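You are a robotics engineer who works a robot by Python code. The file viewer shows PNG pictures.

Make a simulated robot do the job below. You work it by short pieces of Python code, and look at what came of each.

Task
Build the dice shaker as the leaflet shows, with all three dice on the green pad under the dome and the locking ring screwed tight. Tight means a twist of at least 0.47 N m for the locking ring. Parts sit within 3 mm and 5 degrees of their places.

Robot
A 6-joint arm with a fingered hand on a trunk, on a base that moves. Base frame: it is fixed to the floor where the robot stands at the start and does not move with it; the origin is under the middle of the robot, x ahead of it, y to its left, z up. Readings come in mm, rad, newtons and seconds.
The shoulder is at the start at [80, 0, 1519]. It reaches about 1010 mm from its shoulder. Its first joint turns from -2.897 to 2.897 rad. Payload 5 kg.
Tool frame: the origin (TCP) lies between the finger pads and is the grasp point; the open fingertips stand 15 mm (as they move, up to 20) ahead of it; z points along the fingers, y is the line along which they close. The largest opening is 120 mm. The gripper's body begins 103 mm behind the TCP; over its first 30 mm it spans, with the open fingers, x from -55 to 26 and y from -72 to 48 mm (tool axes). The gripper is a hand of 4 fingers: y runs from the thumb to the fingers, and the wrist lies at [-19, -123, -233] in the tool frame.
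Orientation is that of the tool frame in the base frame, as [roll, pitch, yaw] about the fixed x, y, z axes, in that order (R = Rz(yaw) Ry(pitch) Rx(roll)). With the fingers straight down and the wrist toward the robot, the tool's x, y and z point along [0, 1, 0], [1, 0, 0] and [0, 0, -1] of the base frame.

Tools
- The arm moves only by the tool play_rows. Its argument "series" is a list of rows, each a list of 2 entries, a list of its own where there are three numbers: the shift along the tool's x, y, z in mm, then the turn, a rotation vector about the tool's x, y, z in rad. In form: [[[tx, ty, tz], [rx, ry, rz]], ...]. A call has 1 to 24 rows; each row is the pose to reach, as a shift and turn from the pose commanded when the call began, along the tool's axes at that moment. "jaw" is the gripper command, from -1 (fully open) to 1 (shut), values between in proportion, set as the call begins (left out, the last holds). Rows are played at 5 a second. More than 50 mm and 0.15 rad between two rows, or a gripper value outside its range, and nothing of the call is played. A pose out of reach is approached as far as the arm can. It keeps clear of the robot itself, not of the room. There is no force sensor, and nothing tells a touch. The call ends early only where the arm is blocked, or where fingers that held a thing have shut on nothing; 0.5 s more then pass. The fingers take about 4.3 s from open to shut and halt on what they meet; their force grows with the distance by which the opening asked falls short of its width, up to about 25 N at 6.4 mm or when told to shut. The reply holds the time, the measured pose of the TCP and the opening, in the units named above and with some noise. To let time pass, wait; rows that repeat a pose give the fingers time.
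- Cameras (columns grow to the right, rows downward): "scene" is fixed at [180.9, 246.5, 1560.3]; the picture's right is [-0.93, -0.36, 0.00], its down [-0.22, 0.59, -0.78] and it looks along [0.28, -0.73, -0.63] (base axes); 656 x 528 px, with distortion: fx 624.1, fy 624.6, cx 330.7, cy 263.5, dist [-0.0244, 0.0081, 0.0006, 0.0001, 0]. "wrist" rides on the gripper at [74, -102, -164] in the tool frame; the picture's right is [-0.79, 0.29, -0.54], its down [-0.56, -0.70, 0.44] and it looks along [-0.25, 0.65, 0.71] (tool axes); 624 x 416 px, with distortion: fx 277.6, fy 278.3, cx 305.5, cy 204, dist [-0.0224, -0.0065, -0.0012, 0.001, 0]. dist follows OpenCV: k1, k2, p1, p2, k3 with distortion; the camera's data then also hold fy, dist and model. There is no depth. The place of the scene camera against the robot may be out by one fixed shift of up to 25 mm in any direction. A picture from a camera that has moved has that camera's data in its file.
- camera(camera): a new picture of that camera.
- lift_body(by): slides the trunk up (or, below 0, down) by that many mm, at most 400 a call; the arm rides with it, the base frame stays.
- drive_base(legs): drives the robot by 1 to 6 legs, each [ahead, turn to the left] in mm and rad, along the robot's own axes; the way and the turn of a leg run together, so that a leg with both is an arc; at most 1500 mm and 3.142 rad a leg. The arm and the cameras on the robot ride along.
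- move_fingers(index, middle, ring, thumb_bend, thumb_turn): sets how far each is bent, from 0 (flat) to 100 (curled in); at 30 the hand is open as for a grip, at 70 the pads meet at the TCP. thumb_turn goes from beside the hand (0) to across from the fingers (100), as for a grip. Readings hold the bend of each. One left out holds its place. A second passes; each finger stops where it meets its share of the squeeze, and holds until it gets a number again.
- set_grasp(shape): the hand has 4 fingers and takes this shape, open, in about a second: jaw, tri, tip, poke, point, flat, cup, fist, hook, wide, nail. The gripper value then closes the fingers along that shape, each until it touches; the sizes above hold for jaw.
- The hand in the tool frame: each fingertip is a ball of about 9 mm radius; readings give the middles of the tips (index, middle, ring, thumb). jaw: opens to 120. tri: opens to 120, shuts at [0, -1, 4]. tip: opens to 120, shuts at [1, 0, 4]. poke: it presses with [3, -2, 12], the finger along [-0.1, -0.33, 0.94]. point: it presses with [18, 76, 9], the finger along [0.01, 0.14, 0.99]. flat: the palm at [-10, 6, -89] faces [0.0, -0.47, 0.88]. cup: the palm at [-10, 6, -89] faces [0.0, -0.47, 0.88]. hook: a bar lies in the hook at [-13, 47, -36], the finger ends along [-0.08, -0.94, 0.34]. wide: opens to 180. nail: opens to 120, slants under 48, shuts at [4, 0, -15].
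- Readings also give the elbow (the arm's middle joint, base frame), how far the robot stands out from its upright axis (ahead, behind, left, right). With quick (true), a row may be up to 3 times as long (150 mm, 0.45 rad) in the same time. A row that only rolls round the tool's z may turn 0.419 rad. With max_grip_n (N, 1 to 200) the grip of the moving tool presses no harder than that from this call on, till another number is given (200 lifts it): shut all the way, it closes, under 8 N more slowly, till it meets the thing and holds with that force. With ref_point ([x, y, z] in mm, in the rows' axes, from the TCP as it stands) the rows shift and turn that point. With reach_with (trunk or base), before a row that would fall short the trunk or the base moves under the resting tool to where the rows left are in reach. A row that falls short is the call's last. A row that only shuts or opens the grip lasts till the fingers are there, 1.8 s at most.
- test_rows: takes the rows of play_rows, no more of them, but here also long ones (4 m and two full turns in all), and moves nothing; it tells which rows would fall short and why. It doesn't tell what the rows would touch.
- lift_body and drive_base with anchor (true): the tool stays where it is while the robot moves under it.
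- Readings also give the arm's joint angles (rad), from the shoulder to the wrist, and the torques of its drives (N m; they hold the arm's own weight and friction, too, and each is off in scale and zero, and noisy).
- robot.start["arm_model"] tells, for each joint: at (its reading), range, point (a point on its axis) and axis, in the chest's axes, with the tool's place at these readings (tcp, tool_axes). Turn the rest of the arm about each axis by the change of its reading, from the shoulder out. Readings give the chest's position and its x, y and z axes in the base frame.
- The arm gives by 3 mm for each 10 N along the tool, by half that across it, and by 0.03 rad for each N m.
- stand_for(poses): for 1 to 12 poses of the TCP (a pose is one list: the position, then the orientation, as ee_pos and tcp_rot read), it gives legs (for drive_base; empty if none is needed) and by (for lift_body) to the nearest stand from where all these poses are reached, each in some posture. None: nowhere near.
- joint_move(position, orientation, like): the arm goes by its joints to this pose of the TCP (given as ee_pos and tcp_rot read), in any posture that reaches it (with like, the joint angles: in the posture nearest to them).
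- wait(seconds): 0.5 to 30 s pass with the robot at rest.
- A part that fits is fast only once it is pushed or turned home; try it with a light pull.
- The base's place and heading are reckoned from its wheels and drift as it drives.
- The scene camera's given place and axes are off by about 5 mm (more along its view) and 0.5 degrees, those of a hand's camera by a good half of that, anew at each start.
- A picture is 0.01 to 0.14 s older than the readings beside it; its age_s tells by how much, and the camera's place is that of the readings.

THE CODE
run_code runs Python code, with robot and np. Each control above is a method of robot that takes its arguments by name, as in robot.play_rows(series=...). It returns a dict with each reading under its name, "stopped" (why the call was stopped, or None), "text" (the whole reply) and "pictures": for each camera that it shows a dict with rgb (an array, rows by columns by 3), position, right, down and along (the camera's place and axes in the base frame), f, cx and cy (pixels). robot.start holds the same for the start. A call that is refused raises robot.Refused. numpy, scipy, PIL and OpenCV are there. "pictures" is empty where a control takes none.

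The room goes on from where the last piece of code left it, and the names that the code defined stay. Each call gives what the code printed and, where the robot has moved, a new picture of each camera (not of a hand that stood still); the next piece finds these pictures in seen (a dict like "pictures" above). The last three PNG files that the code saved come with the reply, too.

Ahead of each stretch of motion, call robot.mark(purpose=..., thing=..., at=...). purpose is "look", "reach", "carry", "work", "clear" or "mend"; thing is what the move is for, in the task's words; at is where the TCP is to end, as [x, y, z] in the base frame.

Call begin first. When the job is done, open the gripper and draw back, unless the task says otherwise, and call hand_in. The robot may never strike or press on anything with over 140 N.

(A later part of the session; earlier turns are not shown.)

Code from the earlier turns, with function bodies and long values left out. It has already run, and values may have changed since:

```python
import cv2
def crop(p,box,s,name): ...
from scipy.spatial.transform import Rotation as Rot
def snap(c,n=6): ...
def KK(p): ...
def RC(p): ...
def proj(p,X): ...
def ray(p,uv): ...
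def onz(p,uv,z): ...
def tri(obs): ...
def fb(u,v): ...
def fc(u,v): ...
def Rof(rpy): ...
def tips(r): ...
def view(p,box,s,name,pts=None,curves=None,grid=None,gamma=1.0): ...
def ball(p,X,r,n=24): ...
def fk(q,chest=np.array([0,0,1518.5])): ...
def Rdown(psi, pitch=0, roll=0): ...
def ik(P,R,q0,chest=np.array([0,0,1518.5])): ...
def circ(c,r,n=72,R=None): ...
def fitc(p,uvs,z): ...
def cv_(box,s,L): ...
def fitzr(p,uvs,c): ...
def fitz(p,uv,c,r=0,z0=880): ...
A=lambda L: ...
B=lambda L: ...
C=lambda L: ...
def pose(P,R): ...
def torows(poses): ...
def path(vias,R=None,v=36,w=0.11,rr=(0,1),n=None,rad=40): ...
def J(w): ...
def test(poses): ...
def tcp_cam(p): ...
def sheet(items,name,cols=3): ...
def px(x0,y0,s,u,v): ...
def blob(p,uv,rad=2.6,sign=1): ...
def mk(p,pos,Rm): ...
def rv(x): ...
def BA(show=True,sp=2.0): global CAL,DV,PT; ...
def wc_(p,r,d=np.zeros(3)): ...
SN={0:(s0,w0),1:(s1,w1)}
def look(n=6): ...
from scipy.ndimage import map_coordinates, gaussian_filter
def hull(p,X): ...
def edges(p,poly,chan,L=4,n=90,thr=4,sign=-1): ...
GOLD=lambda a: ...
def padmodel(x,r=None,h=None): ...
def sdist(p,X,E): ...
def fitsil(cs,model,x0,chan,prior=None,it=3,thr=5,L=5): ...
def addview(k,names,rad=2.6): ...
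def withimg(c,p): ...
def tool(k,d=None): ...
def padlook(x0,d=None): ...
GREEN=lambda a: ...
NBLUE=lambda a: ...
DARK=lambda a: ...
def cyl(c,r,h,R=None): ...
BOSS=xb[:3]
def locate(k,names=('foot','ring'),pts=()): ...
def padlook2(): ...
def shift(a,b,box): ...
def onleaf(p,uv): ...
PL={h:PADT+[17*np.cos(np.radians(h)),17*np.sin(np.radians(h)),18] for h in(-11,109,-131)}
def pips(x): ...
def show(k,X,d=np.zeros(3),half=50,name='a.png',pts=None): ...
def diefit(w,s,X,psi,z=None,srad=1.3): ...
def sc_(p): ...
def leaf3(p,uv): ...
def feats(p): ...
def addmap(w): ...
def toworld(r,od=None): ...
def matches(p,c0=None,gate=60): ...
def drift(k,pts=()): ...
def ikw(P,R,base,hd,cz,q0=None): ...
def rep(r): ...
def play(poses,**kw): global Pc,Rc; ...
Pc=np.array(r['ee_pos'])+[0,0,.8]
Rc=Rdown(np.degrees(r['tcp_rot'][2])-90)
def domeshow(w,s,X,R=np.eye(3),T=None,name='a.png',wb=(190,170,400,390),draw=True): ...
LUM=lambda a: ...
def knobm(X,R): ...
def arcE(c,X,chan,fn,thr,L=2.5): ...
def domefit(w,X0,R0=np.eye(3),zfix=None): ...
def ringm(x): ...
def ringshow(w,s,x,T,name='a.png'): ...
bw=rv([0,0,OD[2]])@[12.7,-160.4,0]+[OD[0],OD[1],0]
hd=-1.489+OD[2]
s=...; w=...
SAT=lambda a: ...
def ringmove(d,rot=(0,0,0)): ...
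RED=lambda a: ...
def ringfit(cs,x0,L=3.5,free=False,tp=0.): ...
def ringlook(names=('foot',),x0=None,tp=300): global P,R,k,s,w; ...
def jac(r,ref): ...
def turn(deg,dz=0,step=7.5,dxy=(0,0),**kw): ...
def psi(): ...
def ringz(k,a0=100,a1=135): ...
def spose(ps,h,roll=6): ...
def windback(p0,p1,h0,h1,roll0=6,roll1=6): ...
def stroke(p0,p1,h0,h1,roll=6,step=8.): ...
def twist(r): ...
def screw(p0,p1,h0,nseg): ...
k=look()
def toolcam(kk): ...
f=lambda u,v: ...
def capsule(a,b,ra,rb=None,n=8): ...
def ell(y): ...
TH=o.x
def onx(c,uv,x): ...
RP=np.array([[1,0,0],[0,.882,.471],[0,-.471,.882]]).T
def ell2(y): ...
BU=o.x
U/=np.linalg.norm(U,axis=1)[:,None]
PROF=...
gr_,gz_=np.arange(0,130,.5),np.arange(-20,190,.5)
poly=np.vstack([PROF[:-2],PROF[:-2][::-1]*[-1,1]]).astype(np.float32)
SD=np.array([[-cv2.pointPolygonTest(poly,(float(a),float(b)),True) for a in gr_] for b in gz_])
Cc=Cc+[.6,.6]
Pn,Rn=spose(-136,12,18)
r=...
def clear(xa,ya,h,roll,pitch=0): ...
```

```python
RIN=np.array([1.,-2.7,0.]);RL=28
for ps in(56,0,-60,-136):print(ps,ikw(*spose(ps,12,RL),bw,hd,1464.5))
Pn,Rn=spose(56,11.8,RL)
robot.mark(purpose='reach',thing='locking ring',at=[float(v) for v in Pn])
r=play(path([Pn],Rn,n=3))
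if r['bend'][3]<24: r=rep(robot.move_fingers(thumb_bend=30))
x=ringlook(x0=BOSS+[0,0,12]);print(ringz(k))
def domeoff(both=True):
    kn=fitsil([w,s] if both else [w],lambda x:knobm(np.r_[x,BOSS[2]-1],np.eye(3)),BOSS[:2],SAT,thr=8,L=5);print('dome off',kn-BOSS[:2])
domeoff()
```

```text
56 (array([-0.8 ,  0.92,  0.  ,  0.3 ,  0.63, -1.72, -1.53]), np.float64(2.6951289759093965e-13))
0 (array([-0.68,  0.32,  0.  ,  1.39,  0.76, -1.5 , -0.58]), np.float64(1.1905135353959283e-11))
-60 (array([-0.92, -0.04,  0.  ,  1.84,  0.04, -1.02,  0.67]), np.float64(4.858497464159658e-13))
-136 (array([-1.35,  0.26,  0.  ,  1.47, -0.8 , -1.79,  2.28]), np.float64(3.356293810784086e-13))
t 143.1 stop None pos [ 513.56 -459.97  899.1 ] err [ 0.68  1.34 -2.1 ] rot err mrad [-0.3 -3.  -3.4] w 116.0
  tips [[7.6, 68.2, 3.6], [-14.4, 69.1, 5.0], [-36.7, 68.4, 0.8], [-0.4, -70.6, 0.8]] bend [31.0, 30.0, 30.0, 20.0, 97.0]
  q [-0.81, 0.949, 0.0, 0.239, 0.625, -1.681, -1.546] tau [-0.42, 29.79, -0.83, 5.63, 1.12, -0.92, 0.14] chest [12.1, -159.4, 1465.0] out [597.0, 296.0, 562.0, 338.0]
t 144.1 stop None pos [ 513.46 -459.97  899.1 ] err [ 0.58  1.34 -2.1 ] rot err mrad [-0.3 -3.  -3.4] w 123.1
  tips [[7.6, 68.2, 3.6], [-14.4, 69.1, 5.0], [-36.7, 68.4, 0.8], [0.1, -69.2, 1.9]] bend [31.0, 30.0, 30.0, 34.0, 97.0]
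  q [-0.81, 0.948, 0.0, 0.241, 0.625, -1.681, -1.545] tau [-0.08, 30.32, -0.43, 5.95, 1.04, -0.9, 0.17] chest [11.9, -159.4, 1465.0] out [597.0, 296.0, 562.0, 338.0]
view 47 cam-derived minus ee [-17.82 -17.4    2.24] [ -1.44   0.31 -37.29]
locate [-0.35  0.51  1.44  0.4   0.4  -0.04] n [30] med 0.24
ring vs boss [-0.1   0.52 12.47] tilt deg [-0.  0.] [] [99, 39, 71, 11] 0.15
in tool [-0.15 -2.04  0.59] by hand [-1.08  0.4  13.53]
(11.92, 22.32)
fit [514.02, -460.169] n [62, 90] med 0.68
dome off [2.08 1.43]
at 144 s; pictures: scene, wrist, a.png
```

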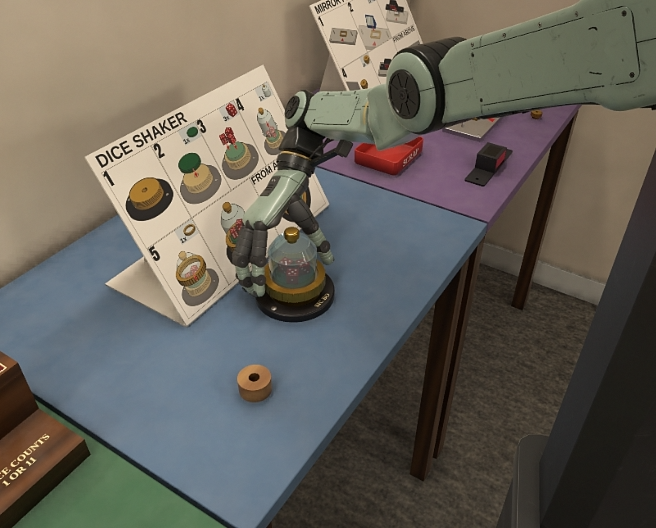

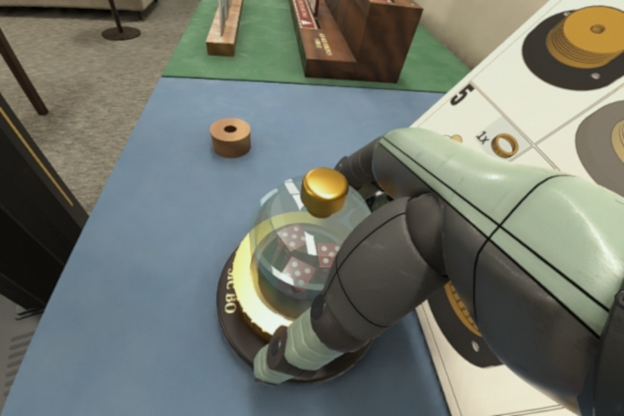

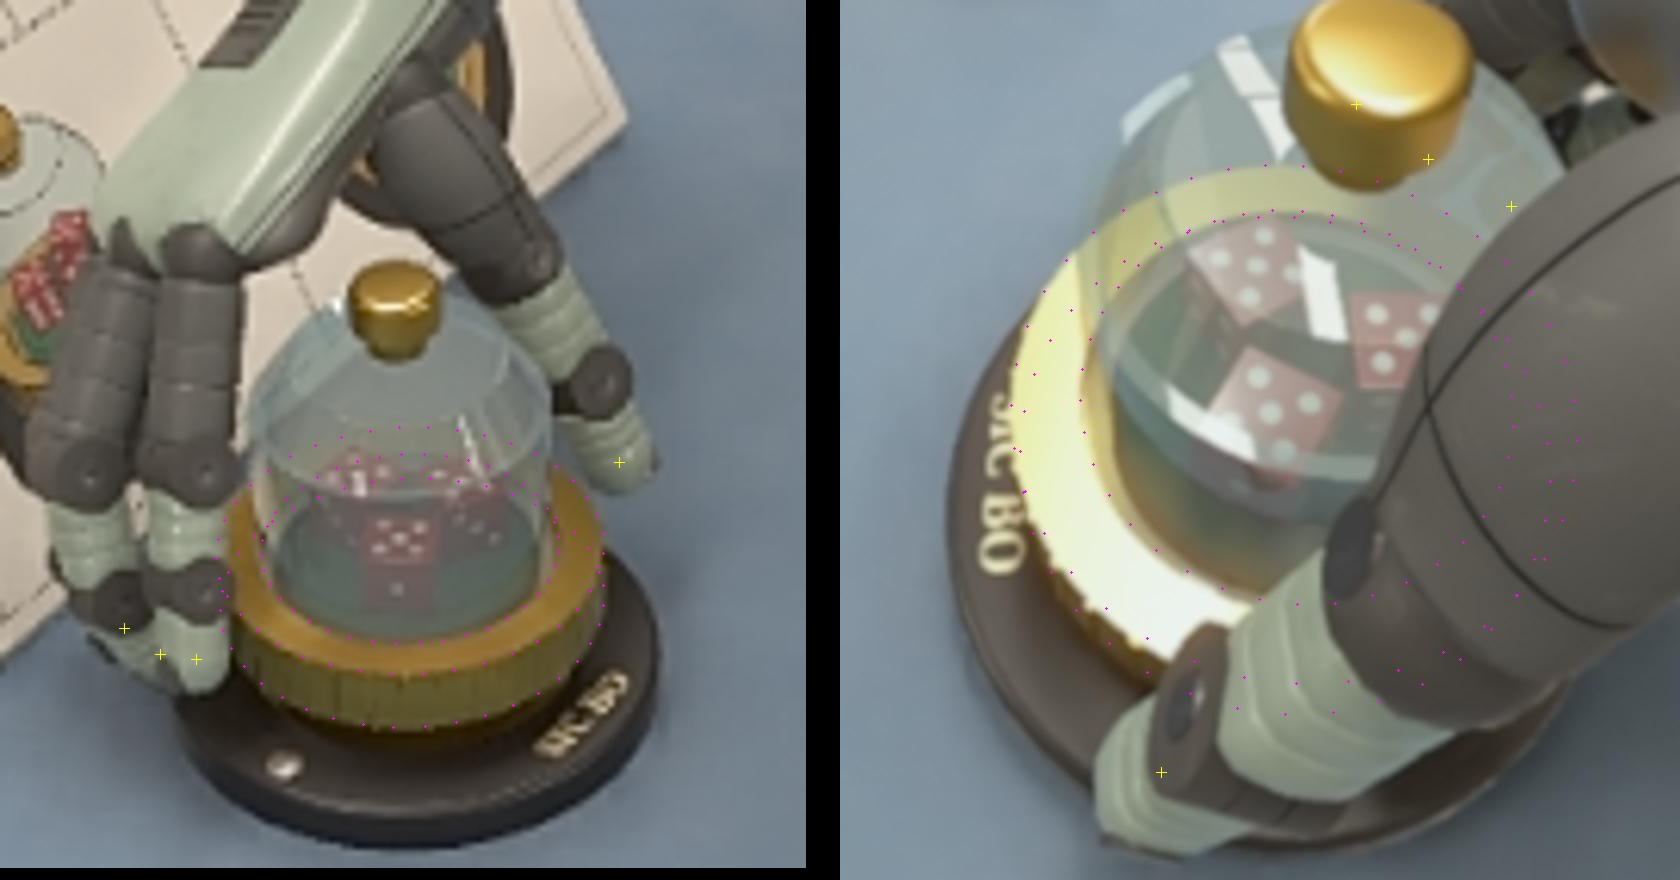

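```python
def twist(r): return (r['joint torques'][6]-.18)/.70,Rot.from_matrix(Rof(r['tcp_rot'])@Rc.T).as_rotvec()[2]/.03
def screw(p0,p1,h0,nseg):
    ps=np.linspace(p0,p1,nseg+1);hs=h0+(ps-p0)/360*3.
    for i in range(nseg):
        r=stroke(ps[i],ps[i+1],hs[i],hs[i+1],RL);t=twist(r);print('psi',ps[i+1],'h',hs[i+1].round(2),'twist',np.round(t,2))
        if t[0]>.35 or t[1]>.5 or r['stopped']:return ps[i+1],hs[i+1],True
    return ps[-1],hs[-1],False
robot.mark(purpose='work',thing='locking ring',at=[float(v) for v in spose(-136,9.6,RL)[0]])
r=play([spose(56,11.2,RL)],jaw=J(70),max_grip_n=15)
k=look();ka=k
if r['fingertips'][0][1]<61 and r['grip_width']>92:
    PS,HH,hit=screw(56,-136,11.2,3)
x=ringlook(x0=BOSS+[0,0,10.5]);print(ringz(k))
sheet([(SN[kk][1],(215,160,415,380),4,dict(gamma=.8)) for kk in(ka,k)],'b.png',2)
```

```text
t 145.4 stop None pos [ 511.36 -459.95  898.2 ] err [-1.52  1.36 -2.4 ] rot err mrad [-0.3 -3.  -3.4] w 94.7
  tips [[7.7, 56.7, 4.4], [-15.0, 57.8, 4.2], [-35.9, 51.7, 0.9], [-0.1, -58.2, 3.1]] bend [38.0, 38.0, 42.0, 39.0, 98.0]
  q [-0.808, 0.939, 0.0, 0.26, 0.625, -1.689, -1.541] tau [-1.95, 30.3, -1.06, 6.03, 2.09, -0.81, 0.2] chest [11.7, -159.7, 1465.0] out [598.0, 296.0, 559.0, 338.0]
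view 48 cam-derived minus ee [-17.62 -18.93   2.16] [ -0.5   -0.49 -36.87]
t 147.6 stop None pos [ 512.12 -461.62  897.1 ] err [-1.07  2.68 -2.97] rot err mrad [ 0.9  4.  -0.5] w 94.6
  tips [[8.9, 57.1, 4.1], [-13.2, 58.4, 3.3], [-35.9, 51.7, 0.9], [-0.1, -58.2, 3.1]] bend [38.0, 38.0, 42.0, 39.0, 98.0]
  q [-0.693, 0.255, 0.0, 1.47, 0.724, -1.415, -0.457] tau [0.31, 22.09, -0.42, 9.54, 1.21, 1.75, 0.24] chest [11.6, -158.7, 1464.5] out [511.0, 296.0, 538.0, 338.0]
psi -8.0 h 10.67 twist [ 0.09 -0.02]
t 149.6 stop None pos [ 513.27 -462.88  896.8 ] err [ 2.64  3.01 -2.74] rot err mrad [ 2.4 -5.8  1.6] w 94.6
  tips [[9.4, 55.7, 4.9], [-13.8, 56.7, 3.9], [-35.9, 51.7, 0.9], [-0.1, -58.2, 3.1]] bend [38.0, 38.0, 42.0, 38.0, 98.0]
  q [-1.03, -0.051, 0.0, 1.843, -0.218, -1.03, 1.033] tau [2.51, 15.71, -0.69, 10.01, -1.75, 2.01, 0.25] chest [12.7, -158.9, 1465.0] out [454.0, 296.0, 492.0, 338.0]
psi -72.0 h 10.13 twist [0.1  0.05]
t 151.5 stop None pos [ 512.01 -463.83  895.8 ] err [ 3.93  0.46 -3.2 ] rot err mrad [-2.2 -5.3 -2.4] w 95.4
  tips [[6.6, 57.6, 4.8], [-13.5, 56.9, 5.0], [-35.9, 51.7, 0.9], [0.5, -58.8, 1.8]] bend [38.0, 38.0, 42.0, 38.0, 98.0]
  q [-1.36, 0.265, 0.0, 1.452, -0.801, -1.773, 2.299] tau [1.43, 16.58, -0.51, 6.92, -1.67, -0.84, 0.26] chest [13.6, -159.2, 1464.9] out [414.0, 296.0, 554.0, 338.0]
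psi -136.0 h 9.6 twist [ 0.11 -0.08]
view 49 cam-derived minus ee [-15.6  -20.17   3.36] [ -3.16  -0.35 -36.79]
locate [-0.8   0.78  1.51 -0.1  -0.23  0.04] n [33] med 0.14
ring vs boss [ 0.14 -0.78  9.59] tilt deg [-0. -0.] [] [47, 47, 38, 26] 0.16
in tool [-0.01 -1.1   0.28] by hand [ 1.82 -0.22 10.32]
(10.23, 20.3)
at 151 s; pictures: scene, wrist, a.png, b.png
```

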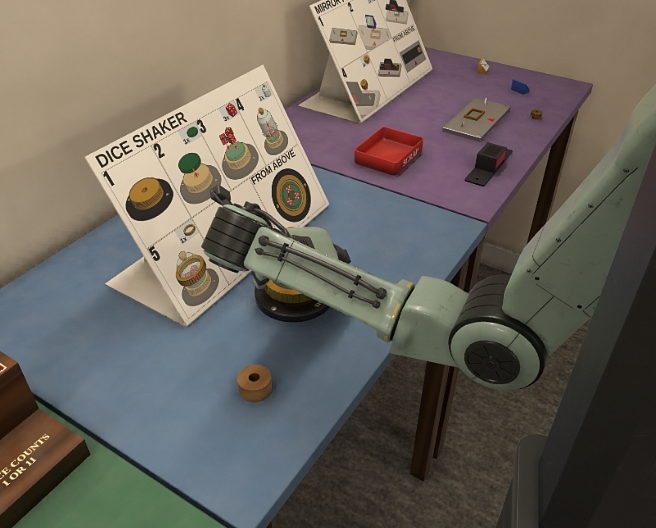

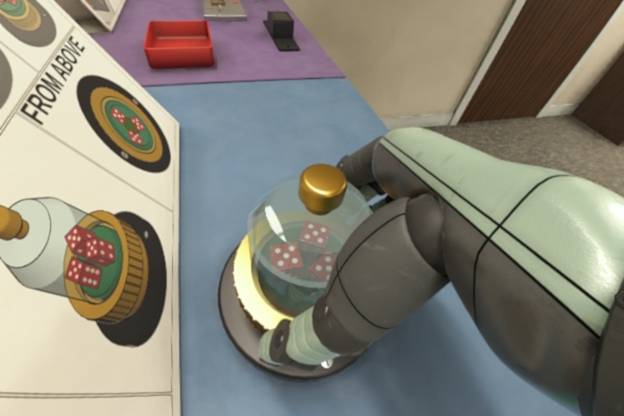

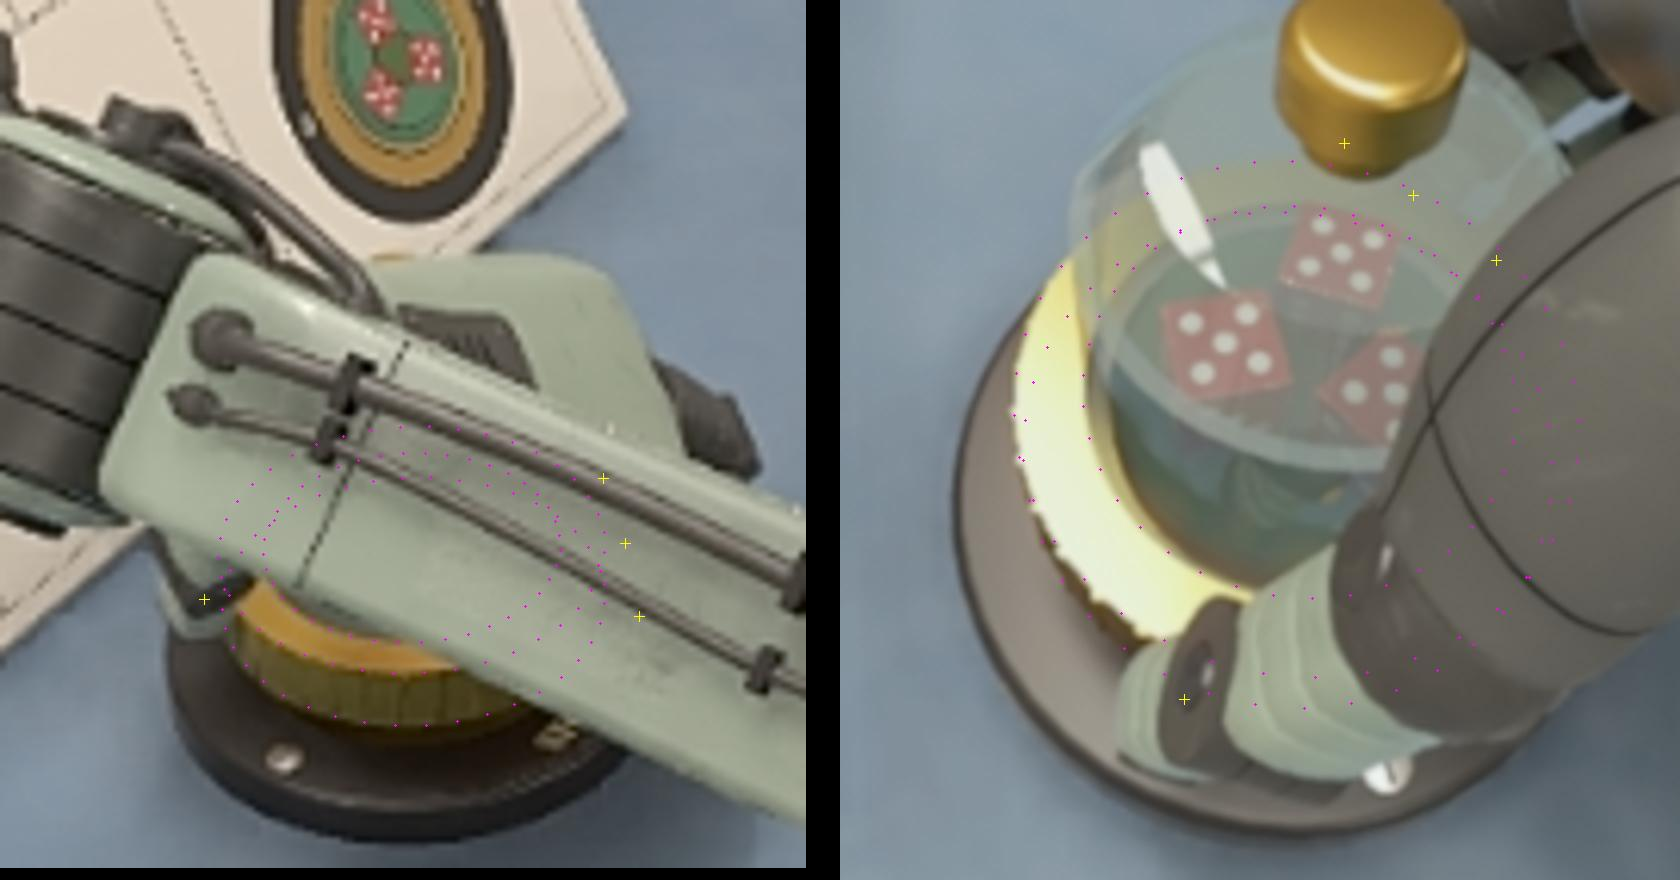

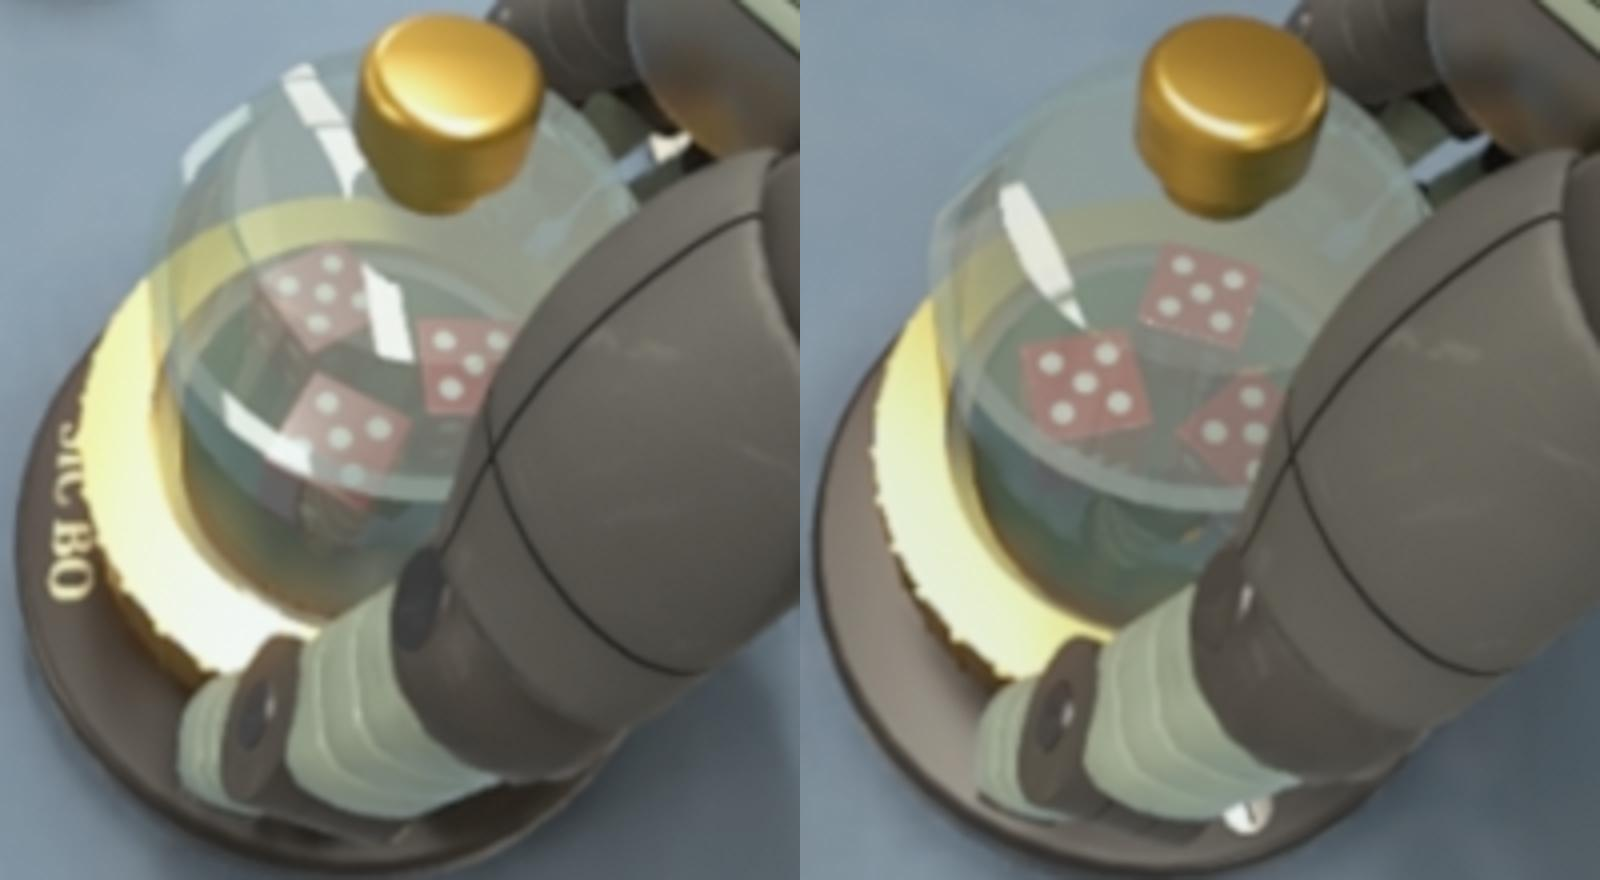

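```python
def regrip(p0,h0,p1,h1,force=15):
    global r,ka
    robot.mark(purpose='clear',thing='locking ring',at=[float(v) for v in Pc])
    r=play([(Pc+[0,0,.3],Rc)],jaw=-1)
    if r['bend'][3]<24: r=rep(robot.move_fingers(thumb_bend=30))
    assert r['grip_width']>108
    r=windback(p0,p1,h0+.3,h1,RL,RL)
    x=ringlook(x0=BOSS+[0,0,h1]);print(ringz(k));domeoff();print('front die',shift(SN[37][0],SN[k][0],(285,267,301,283)))
    robot.mark(purpose='work',thing='locking ring',at=[float(v) for v in Pc])
    r=play([(Pc,Rc)],jaw=J(70),max_grip_n=force);ka=look()
    return r['fingertips'][0][1]<61 and r['grip_width']>90
if regrip(-136,9.6,44,9.6):
    PS,HH,hit=screw(44,-132,9.6,6)
x=ringlook(x0=BOSS+[0,0,9.3]);print(ringz(k))
sheet([(SN[kk][1],(215,160,415,380),4,dict(gamma=.8)) for kk in(ka,k)],'b.png',2)
```

```text
t 152.8 stop None pos [ 508.66 -462.75  897.1 ] err [ 0.58  1.54 -2.2 ] rot err mrad [ 3.2 -3.8 -4. ] w 113.0
  tips [[7.3, 67.8, 4.1], [-14.2, 69.3, 4.5], [-36.1, 69.2, 1.0], [0.2, -69.5, 1.8]] bend [31.0, 30.0, 30.0, 33.0, 97.0]
  q [-1.356, 0.264, 0.0, 1.457, -0.796, -1.777, 2.295] tau [-0.31, 19.3, -0.93, 7.83, -1.64, 0.21, 0.15] chest [13.2, -160.1, 1464.1] out [421.0, 296.0, 552.0, 338.0]
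t 157.9 stop None pos [ 513.99 -460.55  896.7 ] err [ 0.8   1.26 -2.3 ] rot err mrad [4.9 4.  4.5] w 112.7
  tips [[7.3, 67.8, 4.1], [-14.2, 69.3, 4.5], [-36.1, 69.2, 1.0], [0.2, -69.5, 1.8]] bend [31.0, 30.0, 30.0, 33.0, 97.0]
  q [-0.771, 0.735, 0.0, 0.668, 0.71, -1.758, -1.283] tau [0.36, 28.16, -0.69, 7.19, 1.2, -0.64, 0.18] chest [13.3, -160.2, 1464.3] out [598.0, 296.0, 563.0, 338.0]
view 50 cam-derived minus ee [-18.57 -18.31   3.22] [ -3.64   0.18 -40.82]
locate [-0.79  0.36  2.02  0.29  0.28  0.03] n [26] med 0.2
ring vs boss [ 0.04  0.68 11.01] tilt deg [-0.  0.] [] [105, 38, 71, 8] 0.09
in tool [ 0.18 -1.38  0.36] by hand [-1.29  0.15 11.72]
(10.39, 20.89)
fit [514.232, -460.931] n [54, 90] med 0.55
dome off [2.29 0.66]
front die [-0.3  -0.07]
t 170.0 stop None pos [ 512.63 -461.8   896.9 ] err [-0.56  0.01 -2.1 ] rot err mrad [ 0.8  3.9 -0. ] w 97.2
  tips [[7.9, 56.0, 4.9], [-13.2, 57.4, 4.3], [-35.6, 50.2, 0.2], [-0.3, -59.2, 4.0]] bend [38.0, 37.0, 42.0, 38.0, 98.0]
  q [-0.768, 0.73, 0.0, 0.677, 0.71, -1.758, -1.278] tau [-1.38, 28.49, -0.54, 7.47, 2.04, -0.15, 0.18] chest [11.8, -159.9, 1463.8] out [599.0, 296.0, 559.0, 338.0]
view 51 cam-derived minus ee [-18.12 -18.     1.75] [  0.62  -1.58 -37.31]
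t 171.2 stop None pos [ 513.5  -461.07  897.7 ] err [ 0.03  2.15 -1.06] rot err mrad [-2.2 -2.  -1. ] w 96.6
  tips [[7.8, 56.0, 4.7], [-14.2, 56.5, 5.3], [-35.6, 50.2, 0.2], [1.1, -58.8, 3.7]] bend [38.0, 38.0, 42.0, 38.0, 98.0]
  q [-0.7, 0.438, 0.0, 1.19, 0.789, -1.606, -0.808] tau [0.2, 25.81, -0.56, 8.67, 1.71, 1.27, 0.26] chest [11.0, -159.8, 1465.4] out [565.0, 296.0, 551.0, 338.0]
psi 14.666666666666668 h 9.36 twist [ 0.11 -0.03]
t 172.4 stop None pos [ 513.41 -461.27  897.8 ] err [ 0.39  3.32 -0.72] rot err mrad [ 2.4 -3.9 -0. ] w 97.0
  tips [[7.8, 56.0, 4.7], [-14.2, 56.5, 5.3], [-35.6, 50.2, 0.2], [0.2, -58.7, 2.8]] bend [38.0, 38.0, 42.0, 38.0, 99.0]
  q [-0.7, 0.202, 0.0, 1.536, 0.691, -1.344, -0.356] tau [0.89, 22.9, -0.68, 10.47, 1.51, 2.21, 0.21] chest [11.1, -159.3, 1465.4] out [491.0, 296.0, 532.0, 338.0]
psi -14.666666666666664 h 9.11 twist [ 0.04 -0.  ]
t 173.5 stop None pos [ 513.19 -463.38  896.4 ] err [ 1.23  2.18 -1.87] rot err mrad [-0.7 -2.6 -2.6] w 96.4
  tips [[7.8, 56.0, 4.7], [-14.2, 56.5, 5.3], [-35.6, 50.2, 0.2], [1.1, -59.6, 2.6]] bend [38.0, 38.0, 42.0, 38.0, 98.0]
  q [-0.815, 0.017, 0.0, 1.765, 0.346, -1.065, 0.241] tau [2.39, 17.37, -0.48, 10.31, -0.49, 2.59, 0.19] chest [11.7, -157.7, 1465.4] out [461.0, 296.0, 514.0, 338.0]
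psi -44.0 h 8.87 twist [ 0.01 -0.09]
t 174.6 stop None pos [ 513.3  -463.58  896.4 ] err [ 2.74  2.31 -1.63] rot err mrad [-2.9 -7.5 -4. ] w 96.3
  tips [[7.8, 56.0, 4.7], [-14.2, 56.5, 5.3], [-35.6, 50.2, 0.2], [1.1, -59.6, 2.6]] bend [39.0, 38.0, 42.0, 38.0, 98.0]
  q [-1.044, -0.051, 0.0, 1.838, -0.257, -1.03, 1.086] tau [2.74, 16.39, -0.53, 10.65, -1.75, 2.08, 0.22] chest [12.9, -159.0, 1465.2] out [453.0, 296.0, 490.0, 338.0]
psi -73.33333333333333 h 8.62 twist [ 0.06 -0.13]
t 175.8 stop None pos [ 512.99 -463.29  896.2 ] err [ 3.81  2.2  -1.58] rot err mrad [-5.1 -8.4 -0.1] w 96.2
  tips [[7.8, 56.0, 4.7], [-14.2, 56.5, 5.3], [-35.6, 50.2, 0.2], [0.6, -60.3, 3.5]] bend [39.0, 38.0, 42.0, 38.0, 99.0]
  q [-1.262, 0.038, 0.0, 1.74, -0.679, -1.354, 1.77] tau [2.55, 14.97, -0.56, 8.64, -2.29, 0.54, 0.19] chest [13.4, -159.5, 1464.1] out [435.0, 296.0, 495.0, 338.0]
psi -102.66666666666666 h 8.38 twist [ 0.01 -0.  ]
t 177.1 stop None pos [ 511.29 -463.46  895.5 ] err [ 3.12  1.01 -2.04] rot err mrad [-5.2 -7.9  2.3] w 95.6
  tips [[7.8, 56.0, 4.7], [-14.2, 56.5, 5.3], [-35.6, 50.2, 0.2], [1.0, -60.2, 3.3]] bend [39.0, 38.0, 42.0, 38.0, 98.0]
  q [-1.354, 0.232, 0.0, 1.496, -0.799, -1.724, 2.239] tau [2.34, 17.95, -0.61, 7.81, -2.5, -0.76, 0.27] chest [13.3, -159.7, 1464.1] out [417.0, 296.0, 547.0, 338.0]
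psi -132.0 h 8.13 twist [0.13 0.08]
view 52 cam-derived minus ee [-15.76 -21.69   2.32] [  1.61   1.38 -35.32]
locate [-0.07  0.05  0.64 -0.05 -0.29  0.02] n [36] med 0.18
ring vs boss [ 0.21 -0.75  8.17] tilt deg [-0.  0.] [] [47, 50, 40, 24] 0.15
in tool [-0.25 -1.41  0.43] by hand [ 1.73 -0.39  9.15]
(8.72, 19.28)
at 177 s; pictures: scene, wrist, a.png, b.png
```

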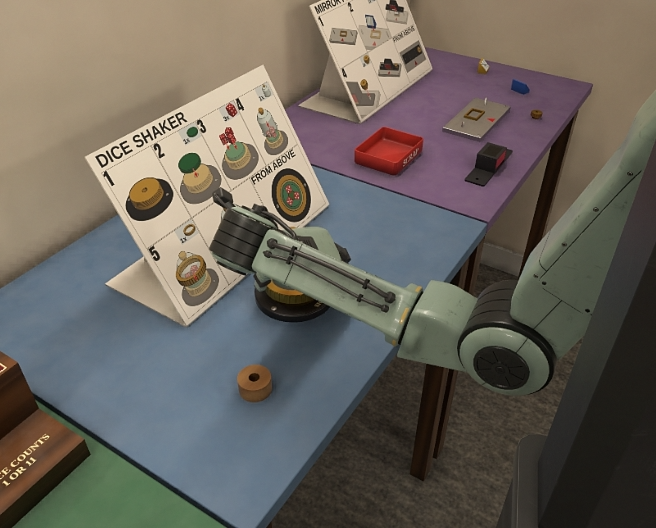

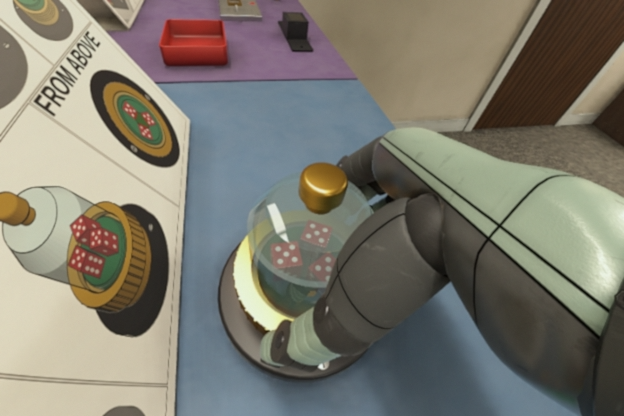

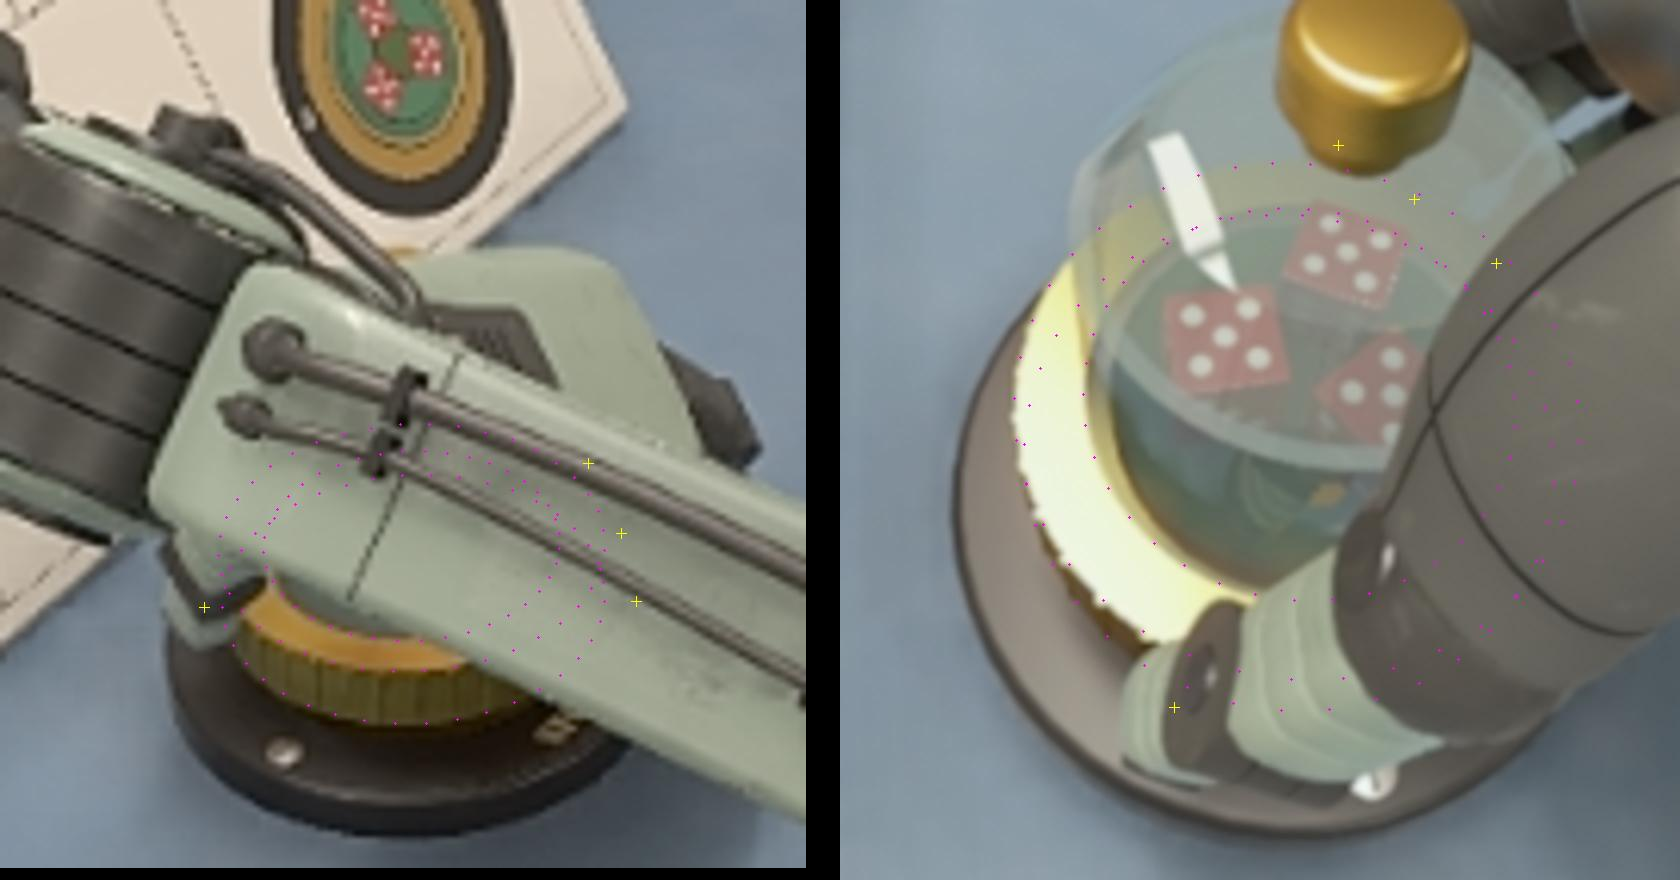

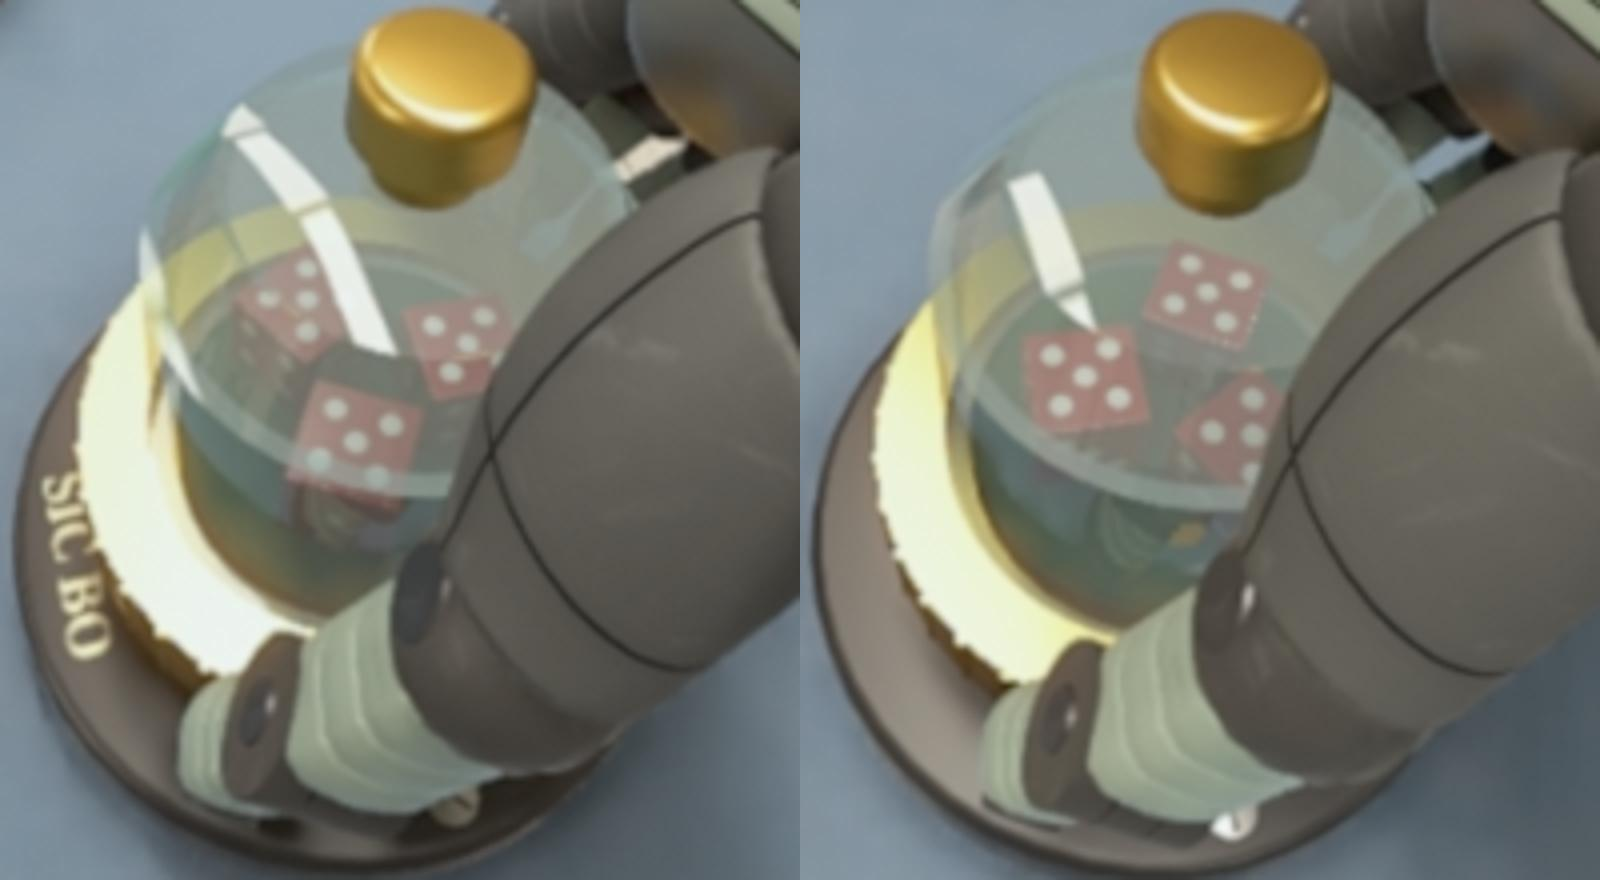

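```python
def knob2(x):
    return np.vstack([circ(np.r_[x[:2],x[2]-dz],r_,60) for dz,r_ in((0,x[3]-1.6),(.5,x[3]-.5),(1.6,x[3]),(x[4]-1,x[3]),(x[4],x[3]-1))])
WL={kk:locate(kk,('foot',))[0] for kk in(47,48,49,50,51,52)}
xk=fitsil(list(WL.values())+[sc_(SN[kk][0]) for kk in(47,50)],knob2,[513.5,-461,984,11.8,12.5],SAT,thr=8,L=5);print(xk[:3]-BOSS)
for kk in WL: print(kk,fitsil([WL[kk]],lambda x:knob2(np.r_[x,xk[2:]]),xk[:2],SAT,thr=8,L=4)-BOSS[:2])
for kk in(32,43,47,50,51): print(kk,'scene',fitsil([sc_(SN[kk][0])],lambda x:knob2(np.r_[x,xk[2:]]),xk[:2],SAT,thr=8,L=3)-BOSS[:2])
for h_,ps in((-11,-11),(-131,-41)):
    for kk in(49,52): diefit(WL[kk],None,PL[h_],ps,z=915.4)
print(PL)
```

```text
locate [-0.35  0.51  1.44  0.4   0.4  -0.04] n [30] med 0.24
locate [-0.19 -1.29  1.53  0.15  0.37 -0.01] n [25] med 0.22
locate [-0.8   0.78  1.51 -0.1  -0.23  0.04] n [33] med 0.14
locate [-0.79  0.36  2.02  0.29  0.28  0.03] n [26] med 0.2
locate [-0.77  0.67  1.91  0.33  0.24 -0.05] n [27] med 0.19
locate [-0.07  0.05  0.64 -0.05 -0.29  0.02] n [36] med 0.18
fit [513.628, -460.936, 985.783, 11.423, 14.246] n [90, 90, 64, 81, 87, 54, 90, 90] med 0.59
[ 1.68  0.66 98.31]
fit [513.965, -460.373] n [80] med 0.39
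47 [2.02 1.22]
fit [514.119, -460.188] n [78] med 0.31
48 [2.17 1.41]
fit [512.384, -460.825] n [87] med 0.35
49 [0.44 0.77]
fit [513.851, -461.535] n [86] med 0.45
50 [1.91 0.06]
fit [514.038, -460.794] n [86] med 0.47
51 [2.09 0.8 ]
fit [512.15, -460.519] n [86] med 0.4
52 [0.21 1.08]
fit [509.847, -459.014] n [75] med 0.39
32 scene [-2.1   2.58]
fit [510.733, -459.714] n [90] med 0.23
43 scene [-1.21  1.88]
fit [512.904, -460.039] n [90] med 0.26
47 scene [0.96 1.56]
fit [512.745, -460.09] n [90] med 0.23
50 scene [0.8  1.51]
fit [512.762, -460.1] n [90] med 0.24
51 scene [0.82 1.5 ]
die [ 527.06 -465.93  915.4 ] angles [  0.    0.  -14.6] res 0.17
die [ 527.04 -465.55  915.4 ] angles [  0.     0.   -13.34] res 0.09
die [ 499.82 -473.25  915.4 ] angles [  0.     0.   -44.95] res 0.1
die [ 499.98 -473.44  915.4 ] angles [  0.     0.   -43.97] res 0.1
{-11: array([ 528.79, -464.94,  915.4 ]), 109: array([ 506.57, -445.63,  915.4 ]), -131: array([ 500.95, -474.53,  915.4 ])}
at 177 s; pictures: none, as the robot has not moved
```

```python
RIN=np.array([0.3,-2.3,0.])
def regrip(p0,h0,p1,h1,force=15):
    global r,ka
    robot.mark(purpose='clear',thing='locking ring',at=[float(v) for v in Pc])
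    r=play([(Pc+[0,0,.3],Rc)],jaw=-1)
    if r['bend'][3]<24: r=rep(robot.move_fingers(thumb_bend=30))
    assert r['grip_width']>108
    r=windback(p0,p1,h0+.3,h1,RL,RL)
    robot.mark(purpose='work',thing='locking ring',at=[float(v) for v in Pc])
    r=play([(Pc,Rc)],jaw=J(70),max_grip_n=force);ka=look(1)
    return r['fingertips'][0][1]<61 and r['grip_width']>90
if regrip(-132,8.13,36,8.0,18):
    PS,HH,hit=screw(36,-132,8.0,7)
x=ringlook(x0=BOSS+[0,0,8]);print(ringz(k))
sheet([(SN[kk][1],(215,160,415,380),4,dict(gamma=.8)) for kk in(ka,k)],'b.png',2)
```

```text
t 178.6 stop None pos [ 509.92 -464.21  896.6 ] err [ 1.75  0.26 -1.24] rot err mrad [ 2.1 -3.7  2.7] w 112.0
  tips [[8.3, 68.2, 4.2], [-13.8, 69.2, 3.1], [-35.8, 70.0, -0.1], [0.0, -69.2, 2.2]] bend [31.0, 30.0, 30.0, 34.0, 97.0]
  q [-1.351, 0.232, 0.0, 1.497, -0.798, -1.728, 2.234] tau [0.07, 18.89, -0.76, 7.81, -1.68, 0.25, 0.12] chest [12.8, -159.9, 1465.2] out [426.0, 296.0, 546.0, 338.0]
t 183.6 stop None pos [ 512.62 -461.5   895.9 ] err [-0.03  0.41 -1.83] rot err mrad [ 3.4 -2.5 -1.8] w 111.8
  tips [[8.3, 68.2, 4.2], [-13.8, 69.2, 3.1], [-35.8, 70.0, -0.1], [-0.4, -69.4, 2.5]] bend [31.0, 30.0, 30.0, 34.0, 97.0]
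  q [-0.744, 0.637, 0.0, 0.843, 0.754, -1.735, -1.147] tau [-0.18, 26.31, -0.41, 7.89, 1.27, -0.39, 0.22] chest [13.6, -159.4, 1464.6] out [594.0, 296.0, 561.0, 338.0]
t 185.2 stop None pos [ 511.78 -460.44  894.7 ] err [-0.87  1.47 -3.03] rot err mrad [ 3.7 -4.5 -4.7] w 94.1
  tips [[7.1, 56.8, 4.1], [-13.9, 57.9, 5.1], [-36.0, 52.7, 0.1], [0.2, -58.6, 2.9]] bend [38.0, 37.0, 42.0, 39.0, 98.0]
  q [-0.742, 0.634, 0.0, 0.848, 0.754, -1.733, -1.143] tau [-1.02, 28.08, -0.58, 8.08, 2.19, 0.34, 0.16] chest [12.9, -159.5, 1465.2] out [594.0, 296.0, 557.0, 338.0]
view 53 cam-derived minus ee [-17.37 -19.04   2.95] [ -1.99   1.16 -37.52]
t 186.3 stop None pos [ 512.64 -459.4   893.4 ] err [-0.3   3.43 -4.13] rot err mrad [-1.   1.2 11. ] w 94.2
  tips [[9.1, 56.2, 4.6], [-13.9, 57.9, 5.1], [-36.0, 52.7, 0.1], [-3.3, -58.8, 3.2]] bend [39.0, 37.0, 42.0, 39.0, 100.0]
  q [-0.698, 0.417, 0.0, 1.216, 0.787, -1.592, -0.777] tau [0.16, 25.13, -0.7, 9.23, 1.64, 2.02, 0.44] chest [12.6, -159.0, 1465.3] out [560.0, 296.0, 550.0, 338.0]
psi 12.0 h 7.8 twist [0.37 0.37]
view 54 cam-derived minus ee [-16.8  -17.98   2.76] [ -1.81   0.01 -36.14]
locate [-0.7   0.18  2.42  0.3   0.07  0.02] n [27] med 0.15
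ring vs boss [-0.07  0.2   9.03] tilt deg [-0.  0.] [] [86, 50, 70, 20] 0.16
in tool [-1.54 -0.54 -1.6 ] by hand [-2.31  2.13  8.49]
(8.72, 19.45)
at 186 s; pictures: scene, wrist, a.png, b.png
```

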